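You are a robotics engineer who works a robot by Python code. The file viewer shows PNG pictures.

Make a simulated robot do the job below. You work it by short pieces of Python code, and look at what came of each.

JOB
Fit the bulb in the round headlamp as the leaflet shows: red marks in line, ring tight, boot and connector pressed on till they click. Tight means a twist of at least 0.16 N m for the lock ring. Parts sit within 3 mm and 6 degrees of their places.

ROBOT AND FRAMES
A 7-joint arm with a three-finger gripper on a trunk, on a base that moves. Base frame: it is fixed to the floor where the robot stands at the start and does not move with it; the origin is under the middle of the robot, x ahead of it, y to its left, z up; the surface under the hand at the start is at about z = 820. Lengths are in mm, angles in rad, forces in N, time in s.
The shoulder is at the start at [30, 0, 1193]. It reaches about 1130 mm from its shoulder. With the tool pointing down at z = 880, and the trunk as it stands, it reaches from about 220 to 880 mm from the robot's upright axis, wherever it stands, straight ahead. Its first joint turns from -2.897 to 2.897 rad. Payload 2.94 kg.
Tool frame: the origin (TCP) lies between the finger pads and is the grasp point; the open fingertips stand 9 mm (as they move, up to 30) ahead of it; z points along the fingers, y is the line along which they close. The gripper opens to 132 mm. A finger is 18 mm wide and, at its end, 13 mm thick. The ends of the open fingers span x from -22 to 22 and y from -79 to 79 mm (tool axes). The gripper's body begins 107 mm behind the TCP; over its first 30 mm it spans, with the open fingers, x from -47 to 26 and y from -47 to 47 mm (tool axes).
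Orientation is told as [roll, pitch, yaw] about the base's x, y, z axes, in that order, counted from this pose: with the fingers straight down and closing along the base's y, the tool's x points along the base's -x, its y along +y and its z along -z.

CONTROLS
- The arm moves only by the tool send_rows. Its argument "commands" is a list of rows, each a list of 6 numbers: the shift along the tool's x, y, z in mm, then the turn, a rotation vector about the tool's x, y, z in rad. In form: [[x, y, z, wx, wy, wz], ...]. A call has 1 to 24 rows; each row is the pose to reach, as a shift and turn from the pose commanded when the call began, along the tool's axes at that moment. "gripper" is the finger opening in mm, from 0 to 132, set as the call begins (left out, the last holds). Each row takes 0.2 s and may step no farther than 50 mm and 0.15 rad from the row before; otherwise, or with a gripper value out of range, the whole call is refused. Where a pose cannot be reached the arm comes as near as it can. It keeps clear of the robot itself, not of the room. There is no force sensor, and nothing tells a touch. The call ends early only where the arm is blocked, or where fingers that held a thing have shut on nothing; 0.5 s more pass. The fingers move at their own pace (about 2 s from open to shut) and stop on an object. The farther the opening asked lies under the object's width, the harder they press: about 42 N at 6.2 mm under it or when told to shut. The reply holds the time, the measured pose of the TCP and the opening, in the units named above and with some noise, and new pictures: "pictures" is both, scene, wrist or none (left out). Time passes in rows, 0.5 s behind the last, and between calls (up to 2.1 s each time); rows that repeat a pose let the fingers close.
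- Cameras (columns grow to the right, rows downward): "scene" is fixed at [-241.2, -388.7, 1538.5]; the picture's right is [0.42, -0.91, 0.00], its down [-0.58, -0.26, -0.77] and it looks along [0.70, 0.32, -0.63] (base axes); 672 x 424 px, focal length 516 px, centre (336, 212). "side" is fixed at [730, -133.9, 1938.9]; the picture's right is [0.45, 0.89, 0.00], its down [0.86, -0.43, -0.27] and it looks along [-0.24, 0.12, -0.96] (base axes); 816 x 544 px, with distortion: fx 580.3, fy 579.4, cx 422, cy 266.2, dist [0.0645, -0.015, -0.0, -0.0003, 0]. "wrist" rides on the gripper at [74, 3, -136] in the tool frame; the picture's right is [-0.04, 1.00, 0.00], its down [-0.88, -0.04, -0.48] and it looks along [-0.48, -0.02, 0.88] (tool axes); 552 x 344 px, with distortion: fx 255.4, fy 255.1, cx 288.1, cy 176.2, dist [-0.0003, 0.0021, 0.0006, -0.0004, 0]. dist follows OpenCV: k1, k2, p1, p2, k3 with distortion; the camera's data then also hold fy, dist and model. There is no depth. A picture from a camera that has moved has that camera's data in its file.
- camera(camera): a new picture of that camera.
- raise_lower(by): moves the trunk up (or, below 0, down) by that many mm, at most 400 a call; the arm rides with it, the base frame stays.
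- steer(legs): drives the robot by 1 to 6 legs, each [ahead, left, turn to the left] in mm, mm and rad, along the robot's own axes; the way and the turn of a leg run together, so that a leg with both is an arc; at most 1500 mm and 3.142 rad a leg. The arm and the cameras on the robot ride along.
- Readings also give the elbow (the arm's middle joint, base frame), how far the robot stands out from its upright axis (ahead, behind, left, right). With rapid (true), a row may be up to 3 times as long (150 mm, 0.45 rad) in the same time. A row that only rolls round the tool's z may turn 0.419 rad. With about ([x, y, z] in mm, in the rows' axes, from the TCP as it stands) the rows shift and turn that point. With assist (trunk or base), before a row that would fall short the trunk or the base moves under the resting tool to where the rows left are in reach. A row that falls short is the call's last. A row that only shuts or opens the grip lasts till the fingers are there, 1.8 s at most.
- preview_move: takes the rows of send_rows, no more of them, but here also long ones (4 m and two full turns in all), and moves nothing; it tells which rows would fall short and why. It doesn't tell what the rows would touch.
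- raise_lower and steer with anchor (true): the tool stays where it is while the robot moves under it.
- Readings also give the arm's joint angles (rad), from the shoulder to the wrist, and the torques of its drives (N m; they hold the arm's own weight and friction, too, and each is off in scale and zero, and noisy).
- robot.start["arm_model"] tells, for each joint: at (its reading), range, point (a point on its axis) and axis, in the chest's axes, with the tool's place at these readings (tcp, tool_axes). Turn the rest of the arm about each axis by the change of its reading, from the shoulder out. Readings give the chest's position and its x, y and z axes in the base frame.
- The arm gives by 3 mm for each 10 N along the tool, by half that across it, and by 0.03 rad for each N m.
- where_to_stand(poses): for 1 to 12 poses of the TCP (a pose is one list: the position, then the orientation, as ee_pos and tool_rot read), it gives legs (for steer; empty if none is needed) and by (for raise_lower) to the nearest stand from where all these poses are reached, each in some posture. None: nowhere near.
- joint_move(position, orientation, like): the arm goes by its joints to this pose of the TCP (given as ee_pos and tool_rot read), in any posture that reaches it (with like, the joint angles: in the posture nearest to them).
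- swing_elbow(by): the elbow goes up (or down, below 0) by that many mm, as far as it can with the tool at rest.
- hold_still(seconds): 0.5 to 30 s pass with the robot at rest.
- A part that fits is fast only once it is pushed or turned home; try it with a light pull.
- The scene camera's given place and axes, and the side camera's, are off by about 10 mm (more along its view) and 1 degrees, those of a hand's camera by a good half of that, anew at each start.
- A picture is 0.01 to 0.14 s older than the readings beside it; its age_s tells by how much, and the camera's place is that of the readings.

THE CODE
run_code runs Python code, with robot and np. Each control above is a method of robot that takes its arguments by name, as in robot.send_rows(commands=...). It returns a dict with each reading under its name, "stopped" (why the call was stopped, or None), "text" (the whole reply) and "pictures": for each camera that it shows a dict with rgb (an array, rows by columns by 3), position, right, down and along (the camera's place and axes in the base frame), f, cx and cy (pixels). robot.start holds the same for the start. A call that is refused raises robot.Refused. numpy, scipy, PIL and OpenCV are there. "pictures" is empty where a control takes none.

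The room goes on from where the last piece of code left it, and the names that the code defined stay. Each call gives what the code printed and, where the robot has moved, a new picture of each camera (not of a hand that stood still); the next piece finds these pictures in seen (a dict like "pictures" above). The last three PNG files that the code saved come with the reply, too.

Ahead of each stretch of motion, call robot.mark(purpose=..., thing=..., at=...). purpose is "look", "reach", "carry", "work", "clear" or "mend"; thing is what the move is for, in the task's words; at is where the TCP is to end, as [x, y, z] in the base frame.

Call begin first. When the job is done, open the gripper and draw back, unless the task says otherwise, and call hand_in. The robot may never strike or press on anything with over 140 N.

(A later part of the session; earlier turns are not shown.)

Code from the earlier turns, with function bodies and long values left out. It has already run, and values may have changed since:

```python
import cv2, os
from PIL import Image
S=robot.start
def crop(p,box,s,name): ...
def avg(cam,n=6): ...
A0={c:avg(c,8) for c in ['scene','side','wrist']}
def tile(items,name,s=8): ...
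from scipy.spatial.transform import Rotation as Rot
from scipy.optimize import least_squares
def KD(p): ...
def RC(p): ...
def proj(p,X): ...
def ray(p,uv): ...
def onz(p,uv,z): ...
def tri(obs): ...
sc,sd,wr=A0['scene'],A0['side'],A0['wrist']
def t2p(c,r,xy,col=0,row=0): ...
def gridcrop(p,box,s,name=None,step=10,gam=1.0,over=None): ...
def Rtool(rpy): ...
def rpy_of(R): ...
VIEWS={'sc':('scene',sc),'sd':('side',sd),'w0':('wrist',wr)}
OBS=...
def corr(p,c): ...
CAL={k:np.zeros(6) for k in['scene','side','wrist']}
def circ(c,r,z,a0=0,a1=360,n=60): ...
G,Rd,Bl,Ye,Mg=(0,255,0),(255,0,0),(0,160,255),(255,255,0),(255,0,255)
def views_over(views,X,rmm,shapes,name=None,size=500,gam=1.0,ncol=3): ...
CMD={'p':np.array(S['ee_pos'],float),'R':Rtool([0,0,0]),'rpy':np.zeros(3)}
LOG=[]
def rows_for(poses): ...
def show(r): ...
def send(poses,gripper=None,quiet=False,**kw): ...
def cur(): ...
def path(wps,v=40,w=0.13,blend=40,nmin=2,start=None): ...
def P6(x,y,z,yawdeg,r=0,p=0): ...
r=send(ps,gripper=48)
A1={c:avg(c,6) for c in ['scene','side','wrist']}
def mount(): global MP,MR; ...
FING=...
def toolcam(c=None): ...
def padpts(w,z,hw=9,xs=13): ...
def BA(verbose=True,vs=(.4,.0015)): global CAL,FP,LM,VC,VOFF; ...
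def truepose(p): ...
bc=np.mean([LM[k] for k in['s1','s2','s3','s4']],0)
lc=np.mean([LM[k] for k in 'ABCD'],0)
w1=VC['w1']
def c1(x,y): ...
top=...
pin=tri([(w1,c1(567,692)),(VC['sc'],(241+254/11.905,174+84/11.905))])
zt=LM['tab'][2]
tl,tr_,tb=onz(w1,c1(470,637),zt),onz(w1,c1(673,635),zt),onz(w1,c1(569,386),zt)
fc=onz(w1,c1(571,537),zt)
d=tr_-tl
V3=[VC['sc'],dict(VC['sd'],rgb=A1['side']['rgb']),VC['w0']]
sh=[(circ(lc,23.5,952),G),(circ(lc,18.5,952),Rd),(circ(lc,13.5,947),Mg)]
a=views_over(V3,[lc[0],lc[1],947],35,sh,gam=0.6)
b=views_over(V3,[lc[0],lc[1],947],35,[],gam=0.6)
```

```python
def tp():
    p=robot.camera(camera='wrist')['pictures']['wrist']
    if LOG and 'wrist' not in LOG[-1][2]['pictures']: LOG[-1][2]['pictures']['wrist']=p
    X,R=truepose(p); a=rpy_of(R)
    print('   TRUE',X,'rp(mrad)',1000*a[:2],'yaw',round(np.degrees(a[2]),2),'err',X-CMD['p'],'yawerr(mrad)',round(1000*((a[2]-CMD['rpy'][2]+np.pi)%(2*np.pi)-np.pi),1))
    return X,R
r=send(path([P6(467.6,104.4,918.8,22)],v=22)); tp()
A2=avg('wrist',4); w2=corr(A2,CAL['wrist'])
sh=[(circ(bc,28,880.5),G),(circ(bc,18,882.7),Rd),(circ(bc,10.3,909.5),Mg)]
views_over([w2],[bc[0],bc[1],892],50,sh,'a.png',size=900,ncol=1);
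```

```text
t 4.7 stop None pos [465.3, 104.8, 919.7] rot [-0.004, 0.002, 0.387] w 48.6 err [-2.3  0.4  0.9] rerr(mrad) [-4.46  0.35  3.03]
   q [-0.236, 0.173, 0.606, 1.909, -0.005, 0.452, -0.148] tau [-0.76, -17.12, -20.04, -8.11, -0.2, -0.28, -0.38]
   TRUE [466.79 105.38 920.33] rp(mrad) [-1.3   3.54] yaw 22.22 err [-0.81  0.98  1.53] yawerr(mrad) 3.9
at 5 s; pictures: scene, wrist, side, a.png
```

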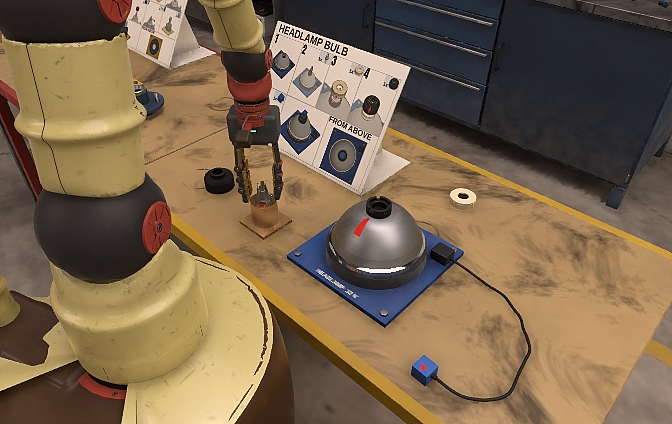

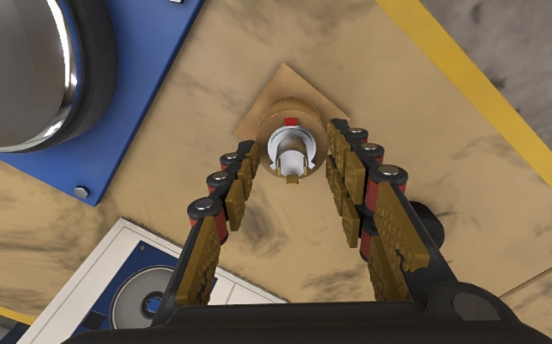

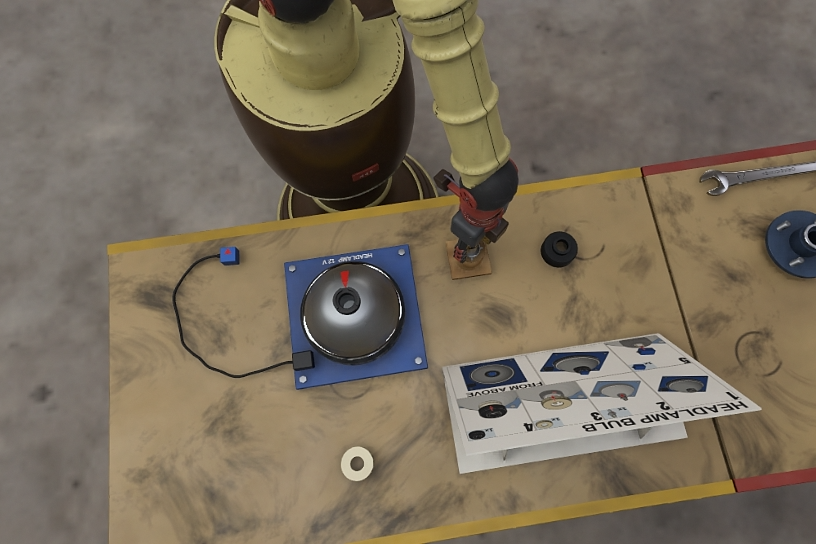

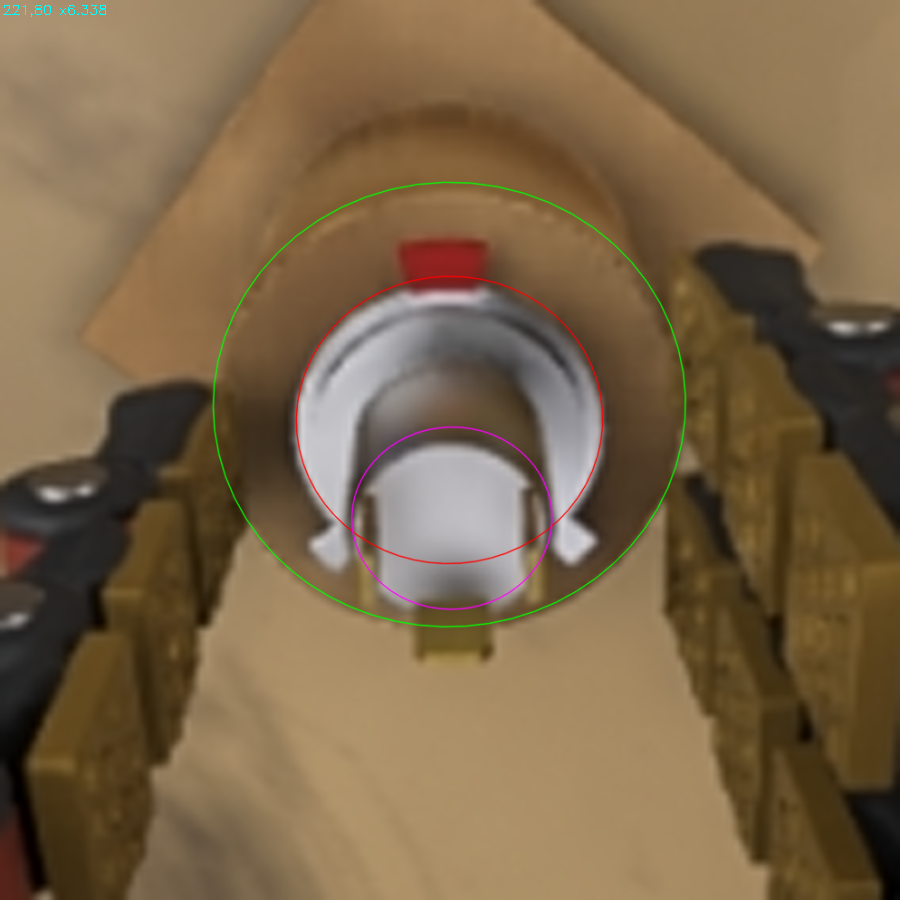

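```python
def lmtiles(p,names,name,r=12,size=360,ncol=4,gam=1.0):
    q=corr(p,CAL['wrist']); cs=[]
    for n in names:
        uv=proj(q,LM[n])[0]
        if not(0<uv[0]<552 and 0<uv[1]<344): continue
        x0,y0=int(uv[0])-r,int(uv[1])-r
        c=gridcrop(p,(x0,y0,x0+2*r,y0+2*r),size//(2*r),None,0,gam,[([uv],G)])
        cv2.putText(c,f'{n} {uv[0]:.1f},{uv[1]:.1f}',(2,16),0,0.55,(0,255,255),1); cs.append(c); print(n,uv,(x0,y0))
    while len(cs)%ncol: cs.append(np.zeros_like(cs[0]))
    Image.fromarray(np.vstack([np.hstack(cs[i:i+ncol]) for i in range(0,len(cs),ncol)])).save(name)
lmtiles(A2,['s1','s2','s3','tab','D','bD'],'a.png')
mount()
```

```text
s1 [351.09 117.64] (339, 105)
s2 [283.42  60.5 ] (271, 48)
s3 [233.21 132.05] (221, 120)
tab [290.48 120.4 ] (278, 108)
D [ 93.41 206.55] (81, 194)
bD [ 79.92 192.13] (67, 180)
3 [  73.1     2.61 -135.97] [0.99 0.67 0.37] [[-0.0425, 0.9991, 0.0001], [-0.8783, -0.0373, -0.4766], [-0.4762, -0.0203, 0.8791]]
at 5 s; pictures: a.png
```

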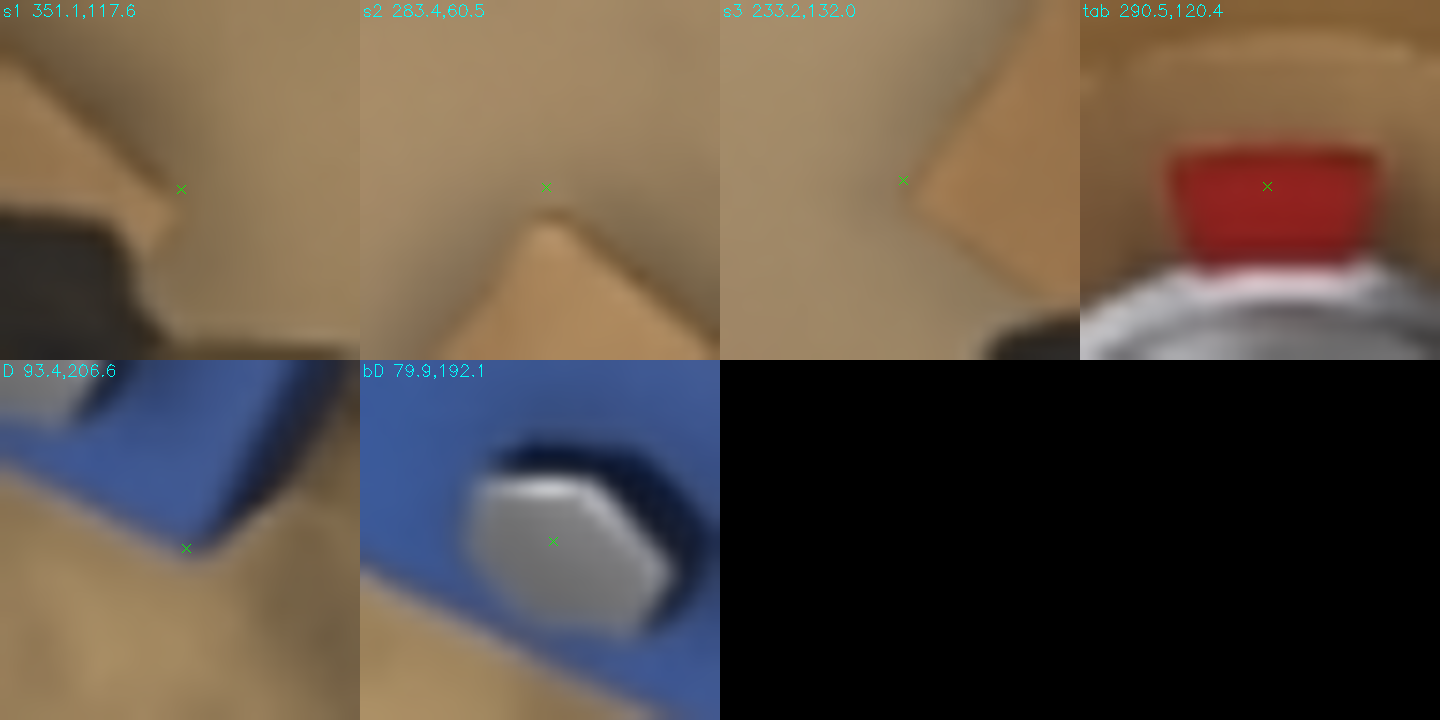

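```python
VIEWS['w2']=('wrist',A2)
OBS['w2']=dict(s1=(339+181/15,105+213/15),s2=(271+189/15,48+207/15),s3=(221+190/15,120+202/15),tab=(278+195/15,108+212/15),D=(81+192/15,194+207/15),bD=(67+206/15,180+196/15))
MP=np.array([73.7,2.9,-135.9])
BA(vs=(.7,.003))
def vpose(V):
    tc=toolcam(); Rt=RC(V).T@RC(tc); return V['position']-Rt@tc['position'],Rt
bc=np.mean([LM[k] for k in['s1','s2','s3','s4']],0); lc=np.mean([LM[k] for k in 'ABCD'],0); print(bc,lc)
X,Rt=vpose(VC['w2']); print(X,1000*rpy_of(Rt), 'bulb in tool',Rt.T@(np.r_[bc[:2],LM['tab'][2]]-X))
```

```text
cost 29.96643902701852 112 FP [ 8.8  12.96  0.34  9.09 29.82] [0.09 0.12 0.37 0.68 0.82]
scene [ 5.21 -3.96  0.93] [ 0.01 -0.47 -0.42] +- [2.96 3.53 4.15] [0.19 0.16 0.14]
side [-2.76  0.26  0.21] [0.47 0.23 0.21] +- [3.82 4.59 4.06] [0.23 0.2  0.16]
wrist [-2.75  5.5  -2.32] [ 0.48 -0.06 -0.04] +- [0.61 0.72 0.83] [0.22 0.18 0.09]
w0 [ 0.43 -0.14 -0.55] [ 1.18 -0.3  -0.71]
w1 [-0.33  0.29  0.52] [-0.21  0.63  0.88]
w2 [-0.15 -0.35 -0.05] [ 1.72 -0.05  0.26]
[[0.0, 0.0], [0.1, 0.1], [0.2, 0.1], [-0.1, -0.6], [0.2, -0.0], [-0.1, 0.2]]
[[-0.0, -0.1], [-0.0, -0.0], [0.2, 0.1], [-0.2, 0.3], [-0.0, -0.2], [-0.2, 0.0]]
A [389.81   8.65 828.45] [0.9 0.8 2.1] sc[-0.2 -0.5] sd[-0.3  0.3] w0[-0. -0.]
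B [ 312.66 -228.47  828.45] [1.3 1.5 2.1] sc[-0.  -0.1] sd[ 0.  -0.3]
C [ 549.51 -305.53  828.45] [1.5 1.8 2.1] sc[0.2 0.1] sd[-0.3 -0.2] w0[0.2 0.5]
D [626.7  -68.45 828.48] [1.5 1.  2.1] sd[0. 0.] w0[-0.4 -0.2] w1[0.3 0.1] w2[ 0.1 -0.1]
bA [399.64 -10.72 833.61] [0.9 0.8 2.1] sc[0.1 0.1] sd[0.2 0.3] w0[ 0.1 -0.2]
bB [ 331.96 -218.44  833.61] [1.2 1.4 2.1] sc[0.1 0.1] sd[0.1 0.1]
bC [ 539.33 -286.    833.6 ] [1.4 1.7 2.1] sd[ 0.1 -0.2] w0[-0.1  0.1]
bD [607.   -78.27 833.59] [1.4 1.  2.1] sd[0.2 0. ] w0[ 0.1 -0. ] w1[-0.1 -0.1] w2[-0.1  0.1]
boot [536.71 272.04 857.74] [1.2 1.6 2.3] sc[-0.3 -0.1] sd[ 0.  -0.2] w0[-0.3  0.1]
conn [ 252.23 -317.71  842.15] [1.6 1.9 2.3] sc[0. 0.] sd[ 0. -0.]
ring [ 720.52 -259.09  833.59] [2.  1.7 2.4] sc[-0.2  0. ] sd[-0.1  0.1] w0[-0.   0.1]
rl [ 412.78 -122.04  916.57] [0.9 1.  1.9] sc[-0.2 -0.1] sd[-0.3  0.2] w0[ 0.1 -0. ]
rr [ 407.62 -136.49  917.64] [0.9 1.  1.9] sc[-0.3 -0. ] sd[0.2 0.2] w0[-0.3 -0.1]
rt [ 445.07 -140.31  935.88] [0.9 1.  1.9] sc[ 0.3 -0.1] w0[ 0.2 -0.1]
s1 [442.36 155.23 824.13] [0.9 1.  2.2] sc[ 0.3 -0. ] sd[-0.3 -0.2] w0[0.1 0.1] w1[0.1 0.2] w2[ 0.2 -0.2]
s2 [417.67  79.57 824.13] [0.8 0.8 2.2] sc[-0.   0.1] sd[-0.1 -0.1] w0[ 0.2 -0.1] w1[-0.2  0. ] w2[0.1 0.3]
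s3 [493.38  54.95 824.14] [1.  0.8 2.2] sc[-0.  0.] sd[ 0.2 -0.1] w0[-0.2  0.5] w1[-0.  -0.2] w2[-0.1 -0.1]
s4 [518.05 130.58 824.15] [1.  1.  2.2] sd[0.1 0.1] w0[-0.1 -0.2] w1[ 0.1 -0.1]
tab [448.93  97.13 882.58] [0.8 0.7 2. ] sc[0.2 0.3] sd[ 0.1 -0. ] w0[ 0.4 -0.2] w1[-0.1  0.2] w2[-0.1 -0. ]
[467.86 105.08 824.14] [ 469.67 -148.45  828.46]
[466.48 104.8  919.95] [ -2.05   4.74 387.32] bulb in tool [-1.57 -0.18 37.36]
at 5 s; pictures: none, as the robot has not moved
```

```python
g=P6(468.7,104.7,918.8,22)
r=send([g]*4,gripper=14); tp()
A3=avg('wrist',4)
gridcrop(A3,(221,80,363,222),7,'a.png');
```

```text
t 5.7 stop None pos [466.5, 104.6, 920.7] rot [-0.004, 0.004, 0.387] w 21.1 err [-2.2 -0.1  1.9] rerr(mrad) [-5.21  2.2   3.04]
   q [-0.236, 0.175, 0.604, 1.906, -0.007, 0.457, -0.147] tau [-0.38, -16.78, -20.45, -8.25, -0.08, -0.27, -0.43]
   TRUE [469.02 104.81 921.17] rp(mrad) [-3.38  4.59] yaw 22.21 err [0.32 0.11 2.37] yawerr(mrad) 3.6
at 6 s; pictures: scene, wrist, side, a.png
```

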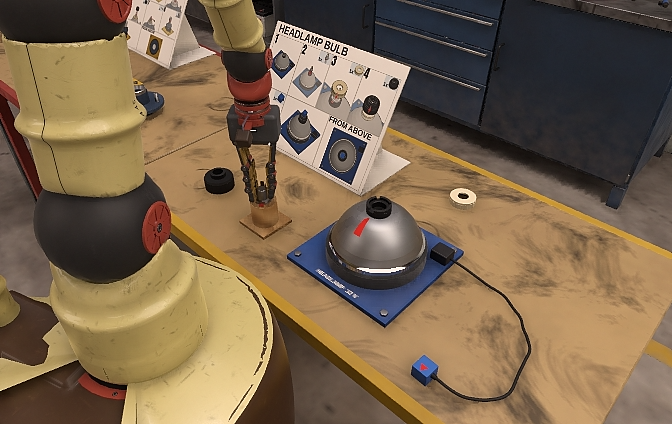

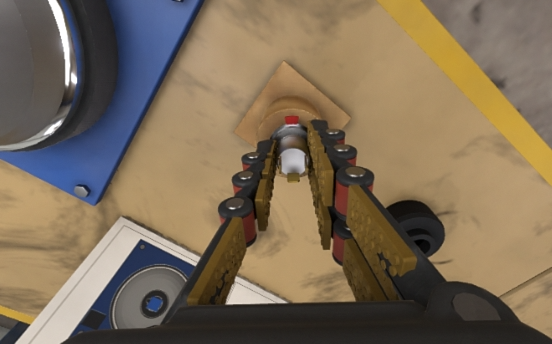

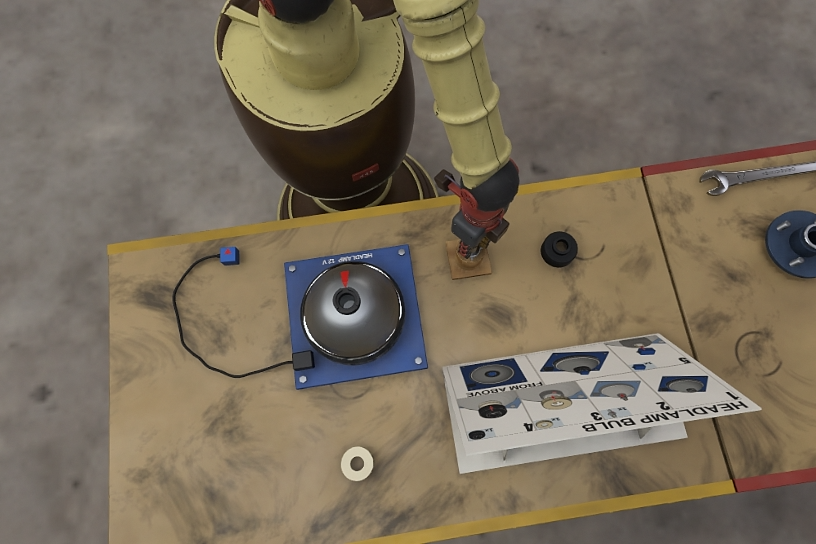

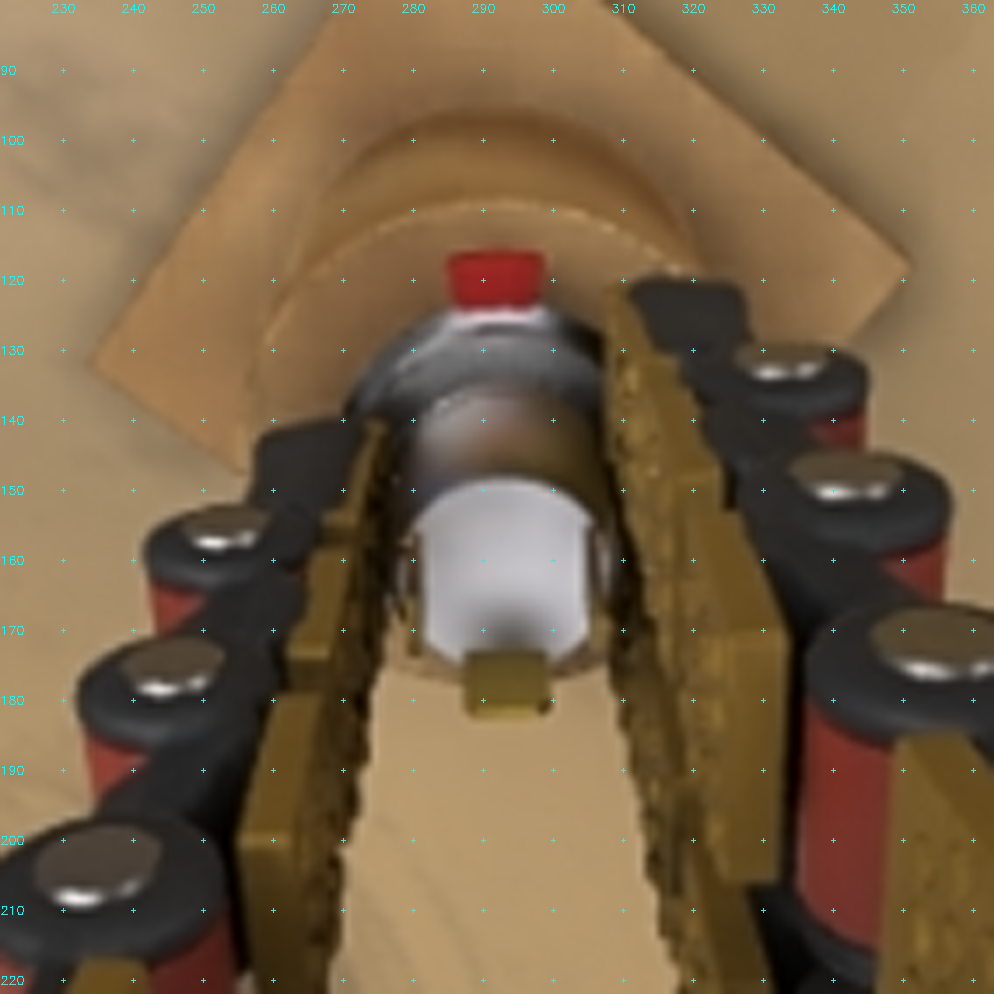

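```python
d=(LM['C']-LM['B'])+(LM['D']-LM['A']); LY=np.degrees(np.arctan2(d[1],d[0])); print(LY)
robot.mark(purpose='carry',thing='bulb',at=[469.7,-148.4,987])
ps=path([P6(468.7,104.7,1072,22),P6(470,-148.4,1068,LY)],v=32,blend=70)
print(np.array(ps))
r=send(ps); tp()
A4={c:avg(c,5) for c in ['scene','wrist']}
gridcrop(A4['wrist'],(221,60,363,202),7,'a.png');gridcrop(A4['scene'],(340,100,430,240),7,'b.png');
```

```text
-18.02503842561966
[[ 468.7   104.7   929.82    0.      0.      0.38]
 [ 468.7   104.7   954.61    0.      0.      0.38]
 [ 468.7   104.7   986.29    0.      0.      0.38]
 [ 468.71  103.59 1017.92    0.      0.      0.38]
 [ 468.76   92.86 1047.39    0.      0.      0.35]
 [ 468.89   67.93 1066.06    0.      0.      0.28]
 [ 469.05   36.78 1070.85    0.      0.      0.2 ]
 [ 469.21    5.1  1070.43    0.      0.      0.11]
 [ 469.37  -26.57 1069.93    0.      0.      0.02]
 [ 469.54  -58.25 1069.42    0.      0.     -0.07]
 [ 469.7   -89.92 1068.92    0.      0.     -0.15]
 [ 469.86 -121.6  1068.42    0.      0.     -0.24]
 [ 469.96 -141.09 1068.12    0.      0.     -0.29]
 [ 470.   -148.4  1068.      0.      0.     -0.31]]
t 9.9 stop None pos [469.4, -148.9, 1069.2] rot [0.0, 0.0, -0.313] w 21.1 err [-0.6 -0.5  1.2] rerr(mrad) [0.  0.  1.6]
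   q [0.332, 0.005, 0.447, 1.895, 0.002, 0.791, -0.017] tau [-0.39, -15.01, -20.91, -12.34, -0.09, -0.12, -0.42]
   TRUE [ 470.12 -148.88 1070.32] rp(mrad) [ 0.17 -0.3 ] yaw -18.05 err [ 0.12 -0.48  2.32] yawerr(mrad) -0.4
at 10 s; pictures: scene, wrist, side, a.png, b.png
```

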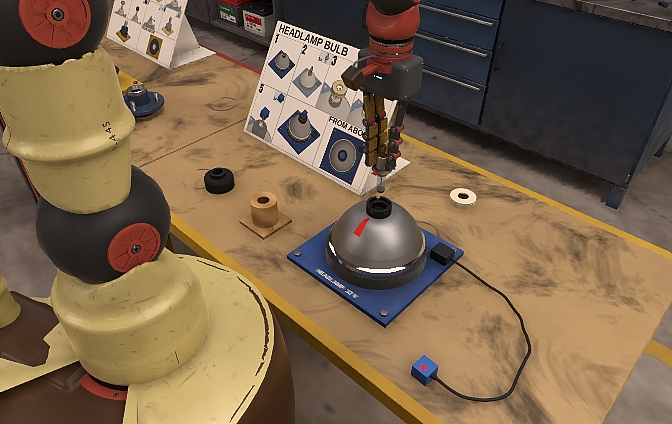

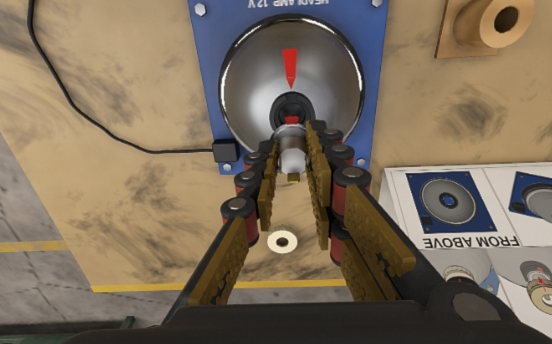

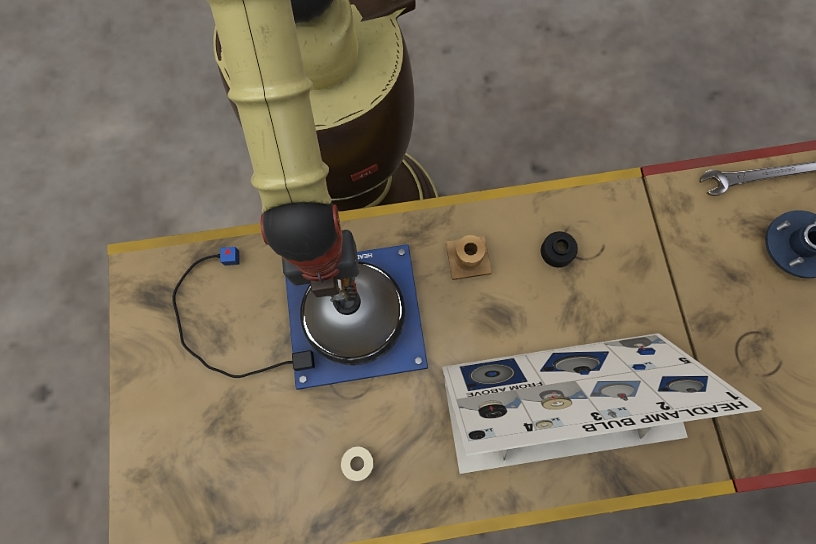

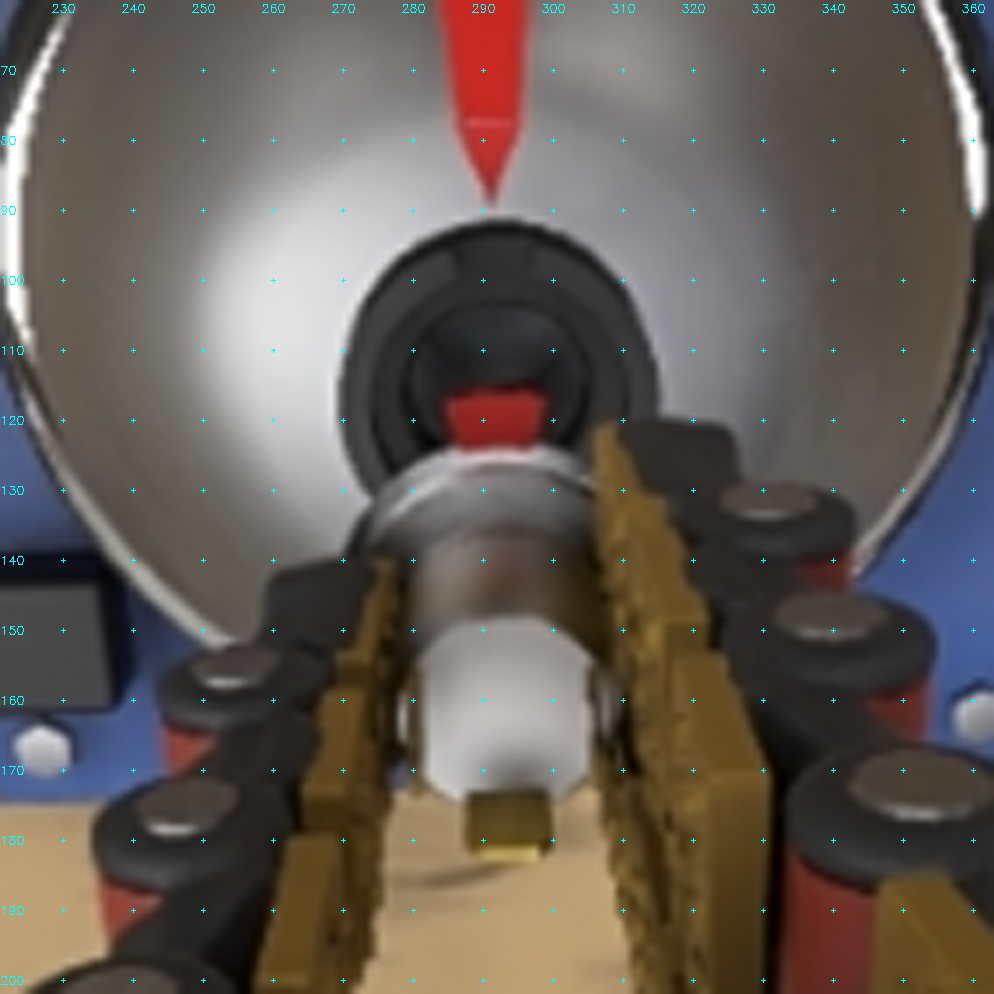

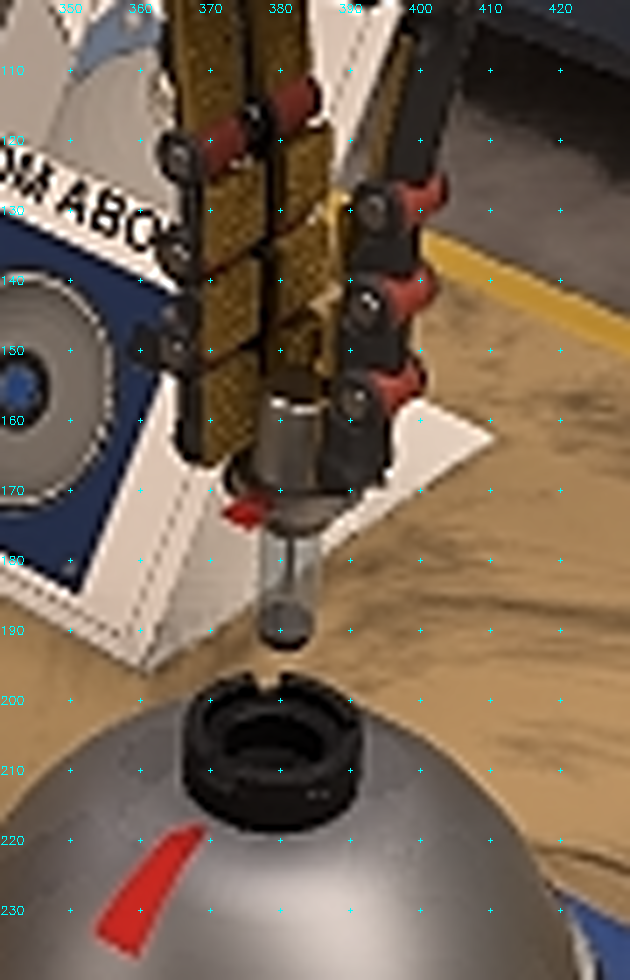

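```python
lmtiles(A4['wrist'],['bA','bB','bC','bD','C','ring','rl','rr','rt','s3'],'a.png')
```

```text
bB [199.27   8.66] (187, -4)
bC [226.63 166.62] (214, 154)
bD [360.44 161.54] (348, 149)
C [219.65 174.02] (207, 162)
ring [281.77 241.18] (269, 229)
rl [296.23  48.27] (284, 36)
rr [281.32  48.54] (269, 36)
rt [290.58  88.43] (278, 76)
s3 [435.36  57.58] (423, 45)
at 10 s; pictures: a.png
```

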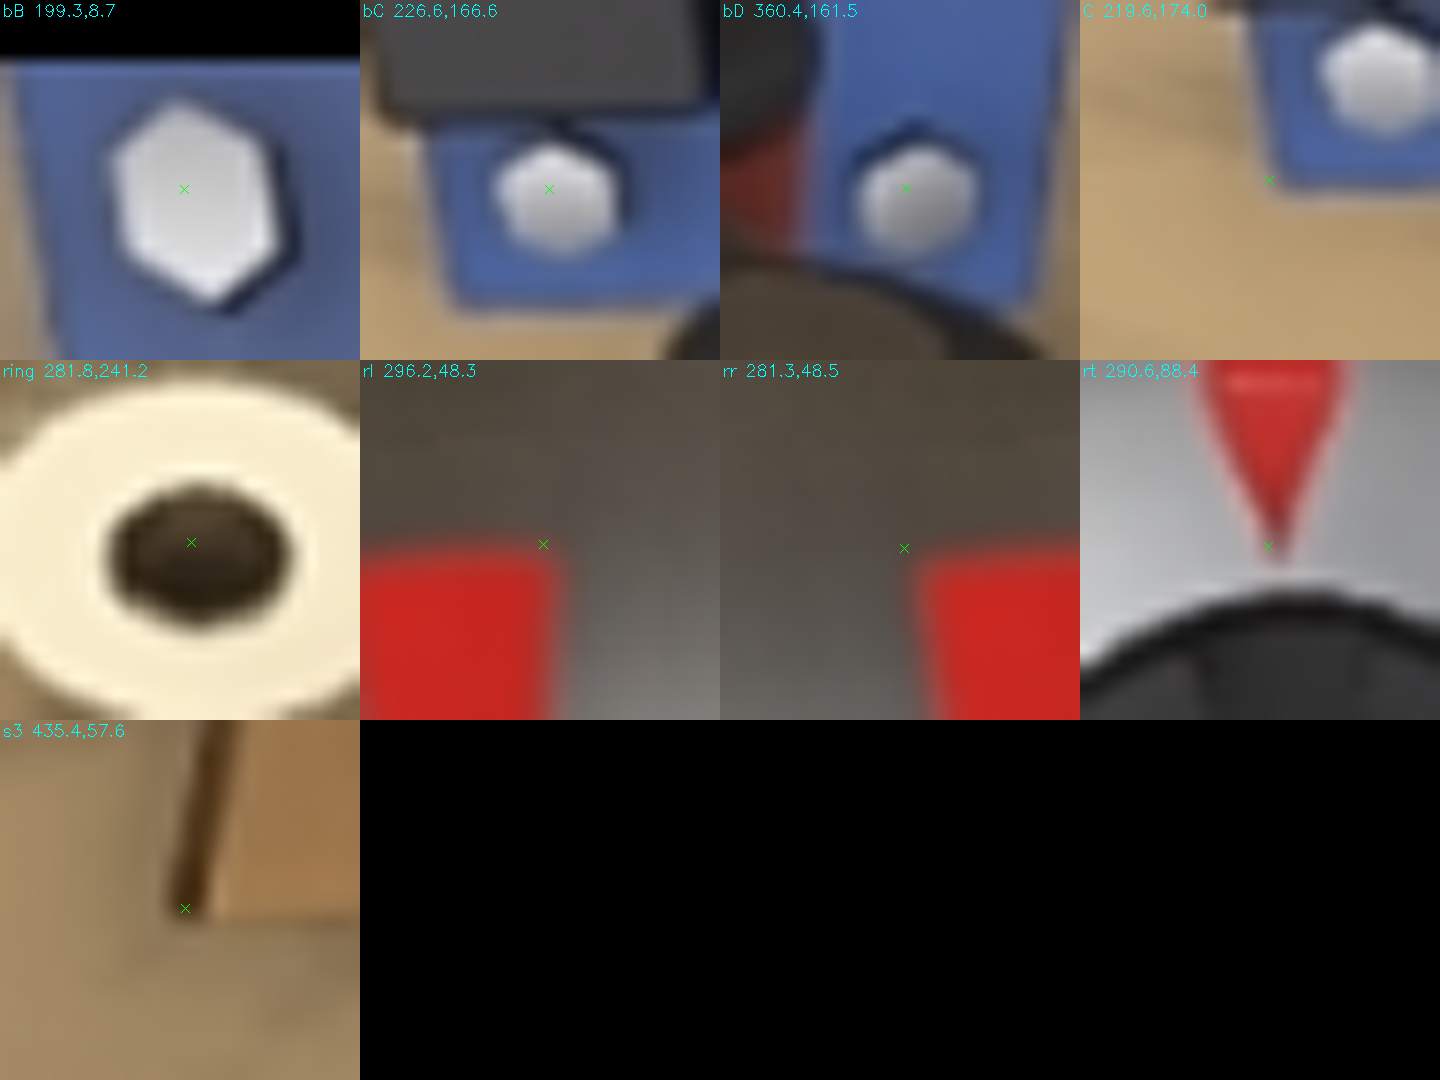

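```python
def tt(o,x,y): return (o[0]+(x%360)/15,o[1]+(y%360)/15)
VIEWS['w4']=('wrist',A4['wrist'])
OBS['w4']=dict(bB=tt((187,-4),195,202),bC=tt((214,154),558,201),bD=tt((348,149),917,202),C=tt((207,162),1277,197),ring=tt((269,229),199,556),rl=tt((284,36),559,546),rr=tt((269,36),917,560),rt=tt((278,76),1279,570),s3=tt((423,45),203,923))
BA(False,vs=(.7,.003)); print(CAL['wrist'][:3],np.degrees(CAL['wrist'][3:]),VOFF)
lc=np.mean([LM[k] for k in ['A','B','C','D','bA','bB','bC','bD']],0); print(lc,LM['A'],LM['ring'],LM['tab'])
X,Rt=vpose(VC['w4']); print(X,1000*rpy_of(Rt))
def rect(c,ang,r0,r1,w,z):
    a=np.radians(ang);u=np.array([np.cos(a),np.sin(a)]);v=np.array([-u[1],u[0]])
    return np.array([np.r_[np.array(c[:2])+u*r+v*s*w/2,z] for r,s in[(r0,-1),(r1,-1),(r1,1),(r0,1),(r0,-1)]])
def T(X,Rt,pts): return X+np.atleast_2d(pts)@Rt.T
def bulb_sh(b,X,Rt):
    c=b[:2];z=b[2]
    return [(T(X,Rt,rect(c,b[3],18,23,10,z)),Ye),(T(X,Rt,circ(c,18,z)),Ye),(T(X,Rt,circ(c,10.3,z-26)),Ye),(T(X,Rt,rect(c,180+b[3],7.5,8.5,7.8,z-39.5)),Ye),(T(X,Rt,circ(c,7.5,z+45)),Ye)]
def neck_sh(c,z=952.3):
    return [(circ(c,23.5,z),G),(circ(c,18.5,z),G),(circ(c,13.5,z-4.5),Mg)]+[(rect(c,LY+180+a,18.5,23.5,w,z),Bl) for a,w in[(0,12),(135,6.5),(-135,6.5)]]
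b=[0.3,0,37.6,0]
a=views_over([VC['w4'],dict(VC['sc'],rgb=A4['scene']['rgb'])],[lc[0],lc[1],1000],60,neck_sh(lc)+bulb_sh(b,X,Rt),'a.png',size=800,ncol=2,gam=0.6)
views_over([VC['w4']],[lc[0],lc[1],950],32,neck_sh(lc)+bulb_sh(b,X,Rt),'b.png',size=900,ncol=1,gam=0.55)
views_over([VC['w4']],[lc[0],lc[1],950],32,[],'c.png',size=900,ncol=1,gam=0.55);
```

```text
[-2.58  5.55 -2.29] [ 0.49 -0.11 -0.06] {'w0': array([ 0.51,  0.03, -0.79,  0.  ,  0.  , -0.  ]), 'w1': array([-0.3 ,  0.4 ,  0.44, -0.  ,  0.  ,  0.  ]), 'w2': array([-0.16, -0.18, -0.16,  0.  , -0.  ,  0.  ]), 'w4': array([-0.21, -0.38,  0.42,  0.  , -0.  , -0.  ])}
[ 469.75 -148.29  831.73] [389.99   8.64 829.18] [ 720.54 -258.89  834.22] [449.07  97.12 883.15]
[ 469.65 -149.09 1069.65] [  -0.92    1.39 -314.78]
at 10 s; pictures: a.png, b.png, c.png
```

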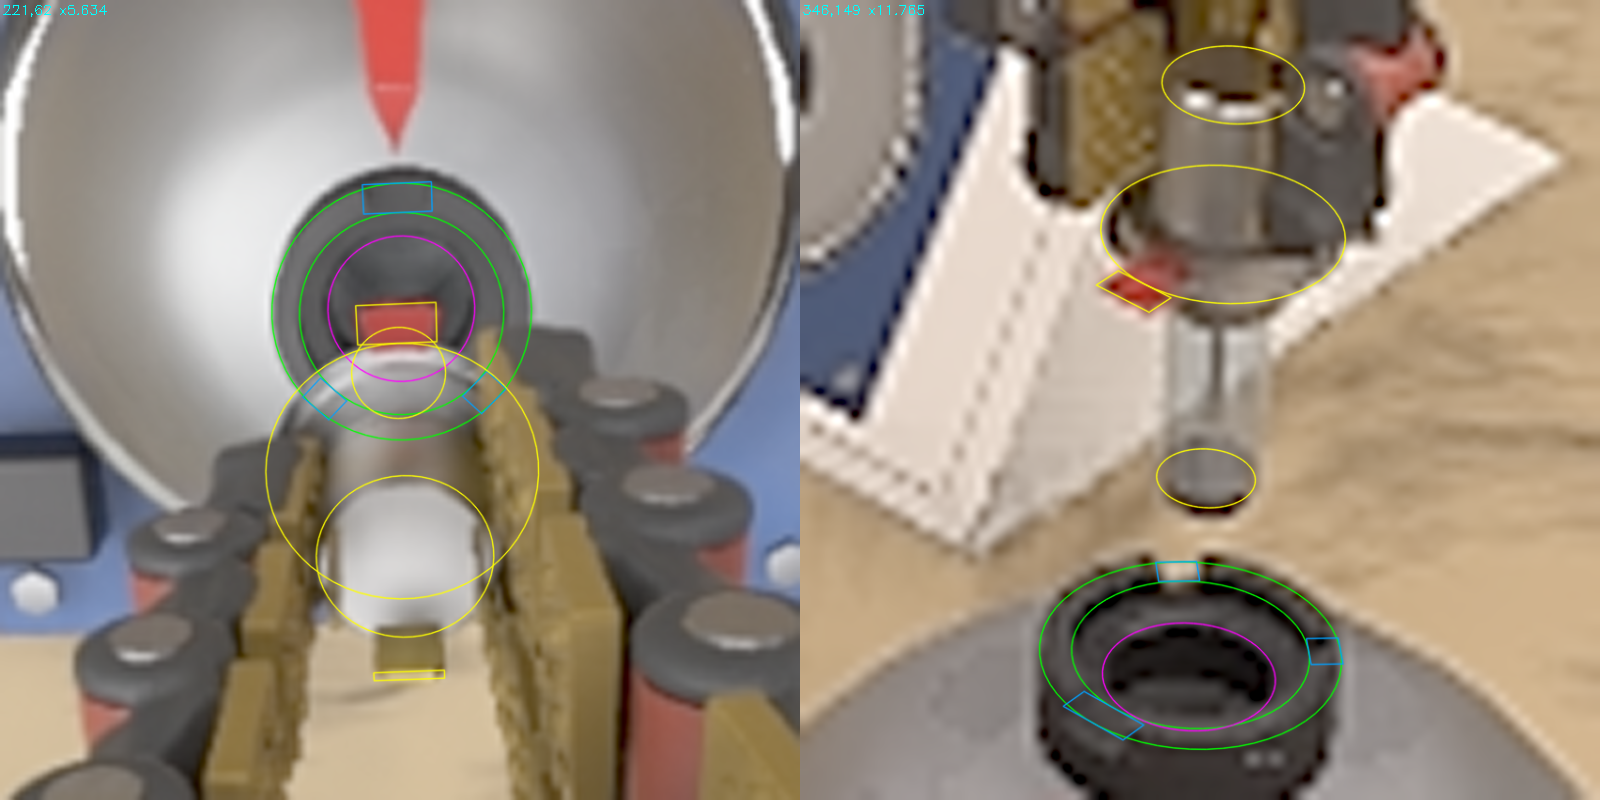

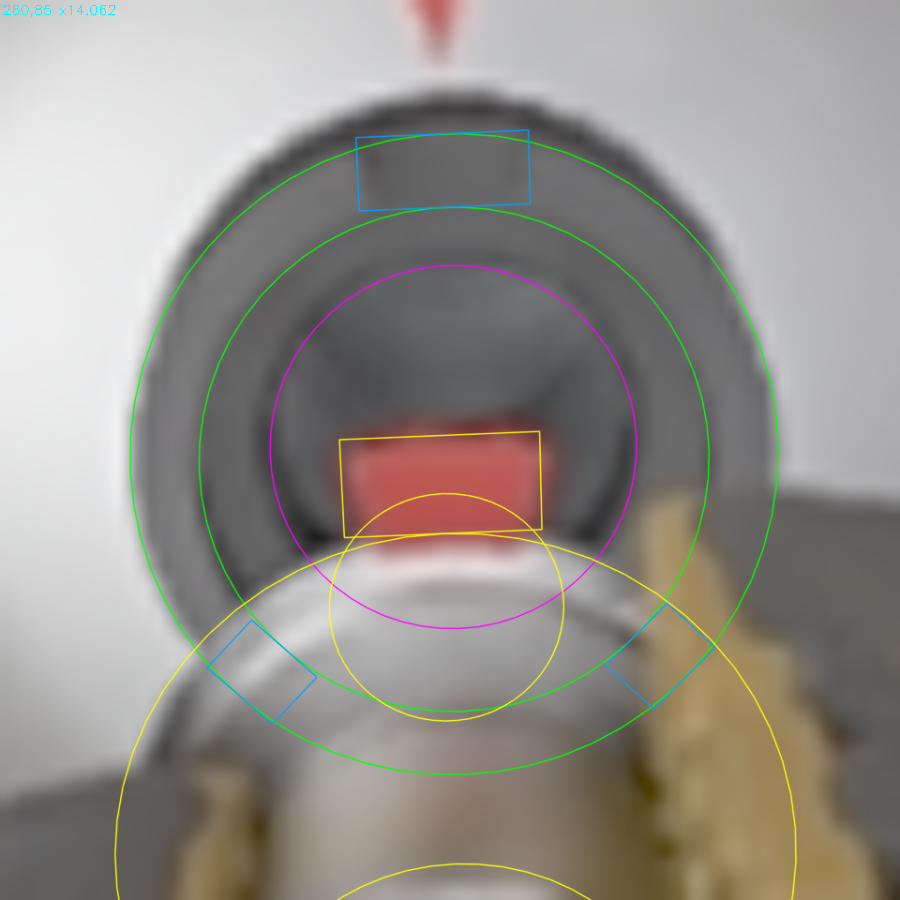

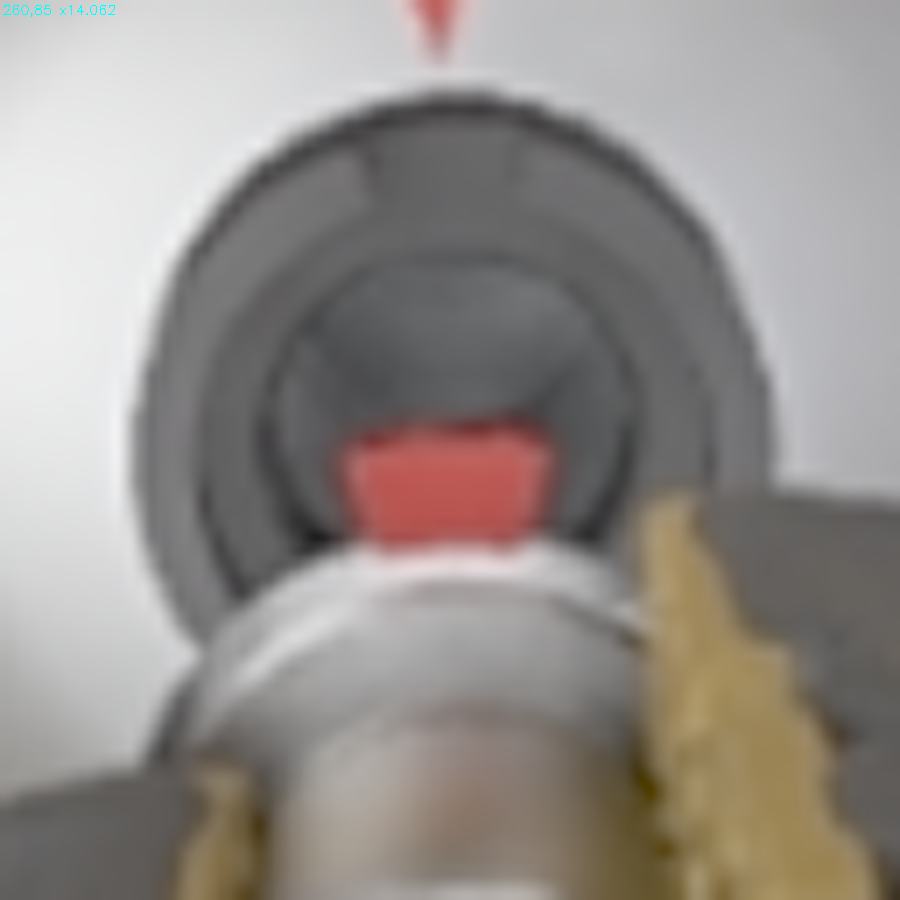

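```python
r=send(path([P6(470.4,-148.1,996,LY)],v=20)); tp()
A5={c:avg(c,5) for c in ['scene','wrist']}
w5=corr(A5['wrist'],CAL['wrist']); X,Rt=vpose(w5)
V=[w5,dict(VC['sc'],rgb=A5['scene']['rgb'])]
views_over(V,[lc[0],lc[1],952],42,neck_sh(lc)+bulb_sh(b,X,Rt)[:2],'a.png',size=800,ncol=2,gam=0.55)
views_over(V,[lc[0],lc[1],952],42,[],'b.png',size=800,ncol=2,gam=0.55)
lmtiles(A5['wrist'],['bA','bB','bC','bD','C','ring','rl','rr','rt','s3'],'c.png')
```

```text
t 11.6 stop None pos [468.5, -149.1, 996.4] rot [0.0, 0.0, -0.315] w 21.1 err [-1.9 -1.   0.4] rerr(mrad) [ 0.   0.  -0.4]
   q [0.328, 0.084, 0.527, 1.897, 0.003, 0.632, -0.016] tau [-0.77, -15.56, -21.18, -10.74, -0.2, -0.09, -0.36]
   TRUE [ 470.   -147.58  997.02] rp(mrad) [ 1.85 -0.4 ] yaw -18.06 err [-0.4   0.52  1.02] yawerr(mrad) -0.6
bB [175.08   1.28] (163, -11)
bC [214.5  190.36] (202, 178)
bD [372.97 184.52] (360, 172)
C [206.69 198.37] (194, 186)
ring [280.14 272.02] (268, 260)
rl [297.54  51.32] (285, 39)
rr [277.61  52.1 ] (265, 40)
rt [289.85 105.49] (277, 93)
s3 [467.58  62.08] (455, 50)
at 12 s; pictures: scene, wrist, side, a.png, b.png, c.png
```

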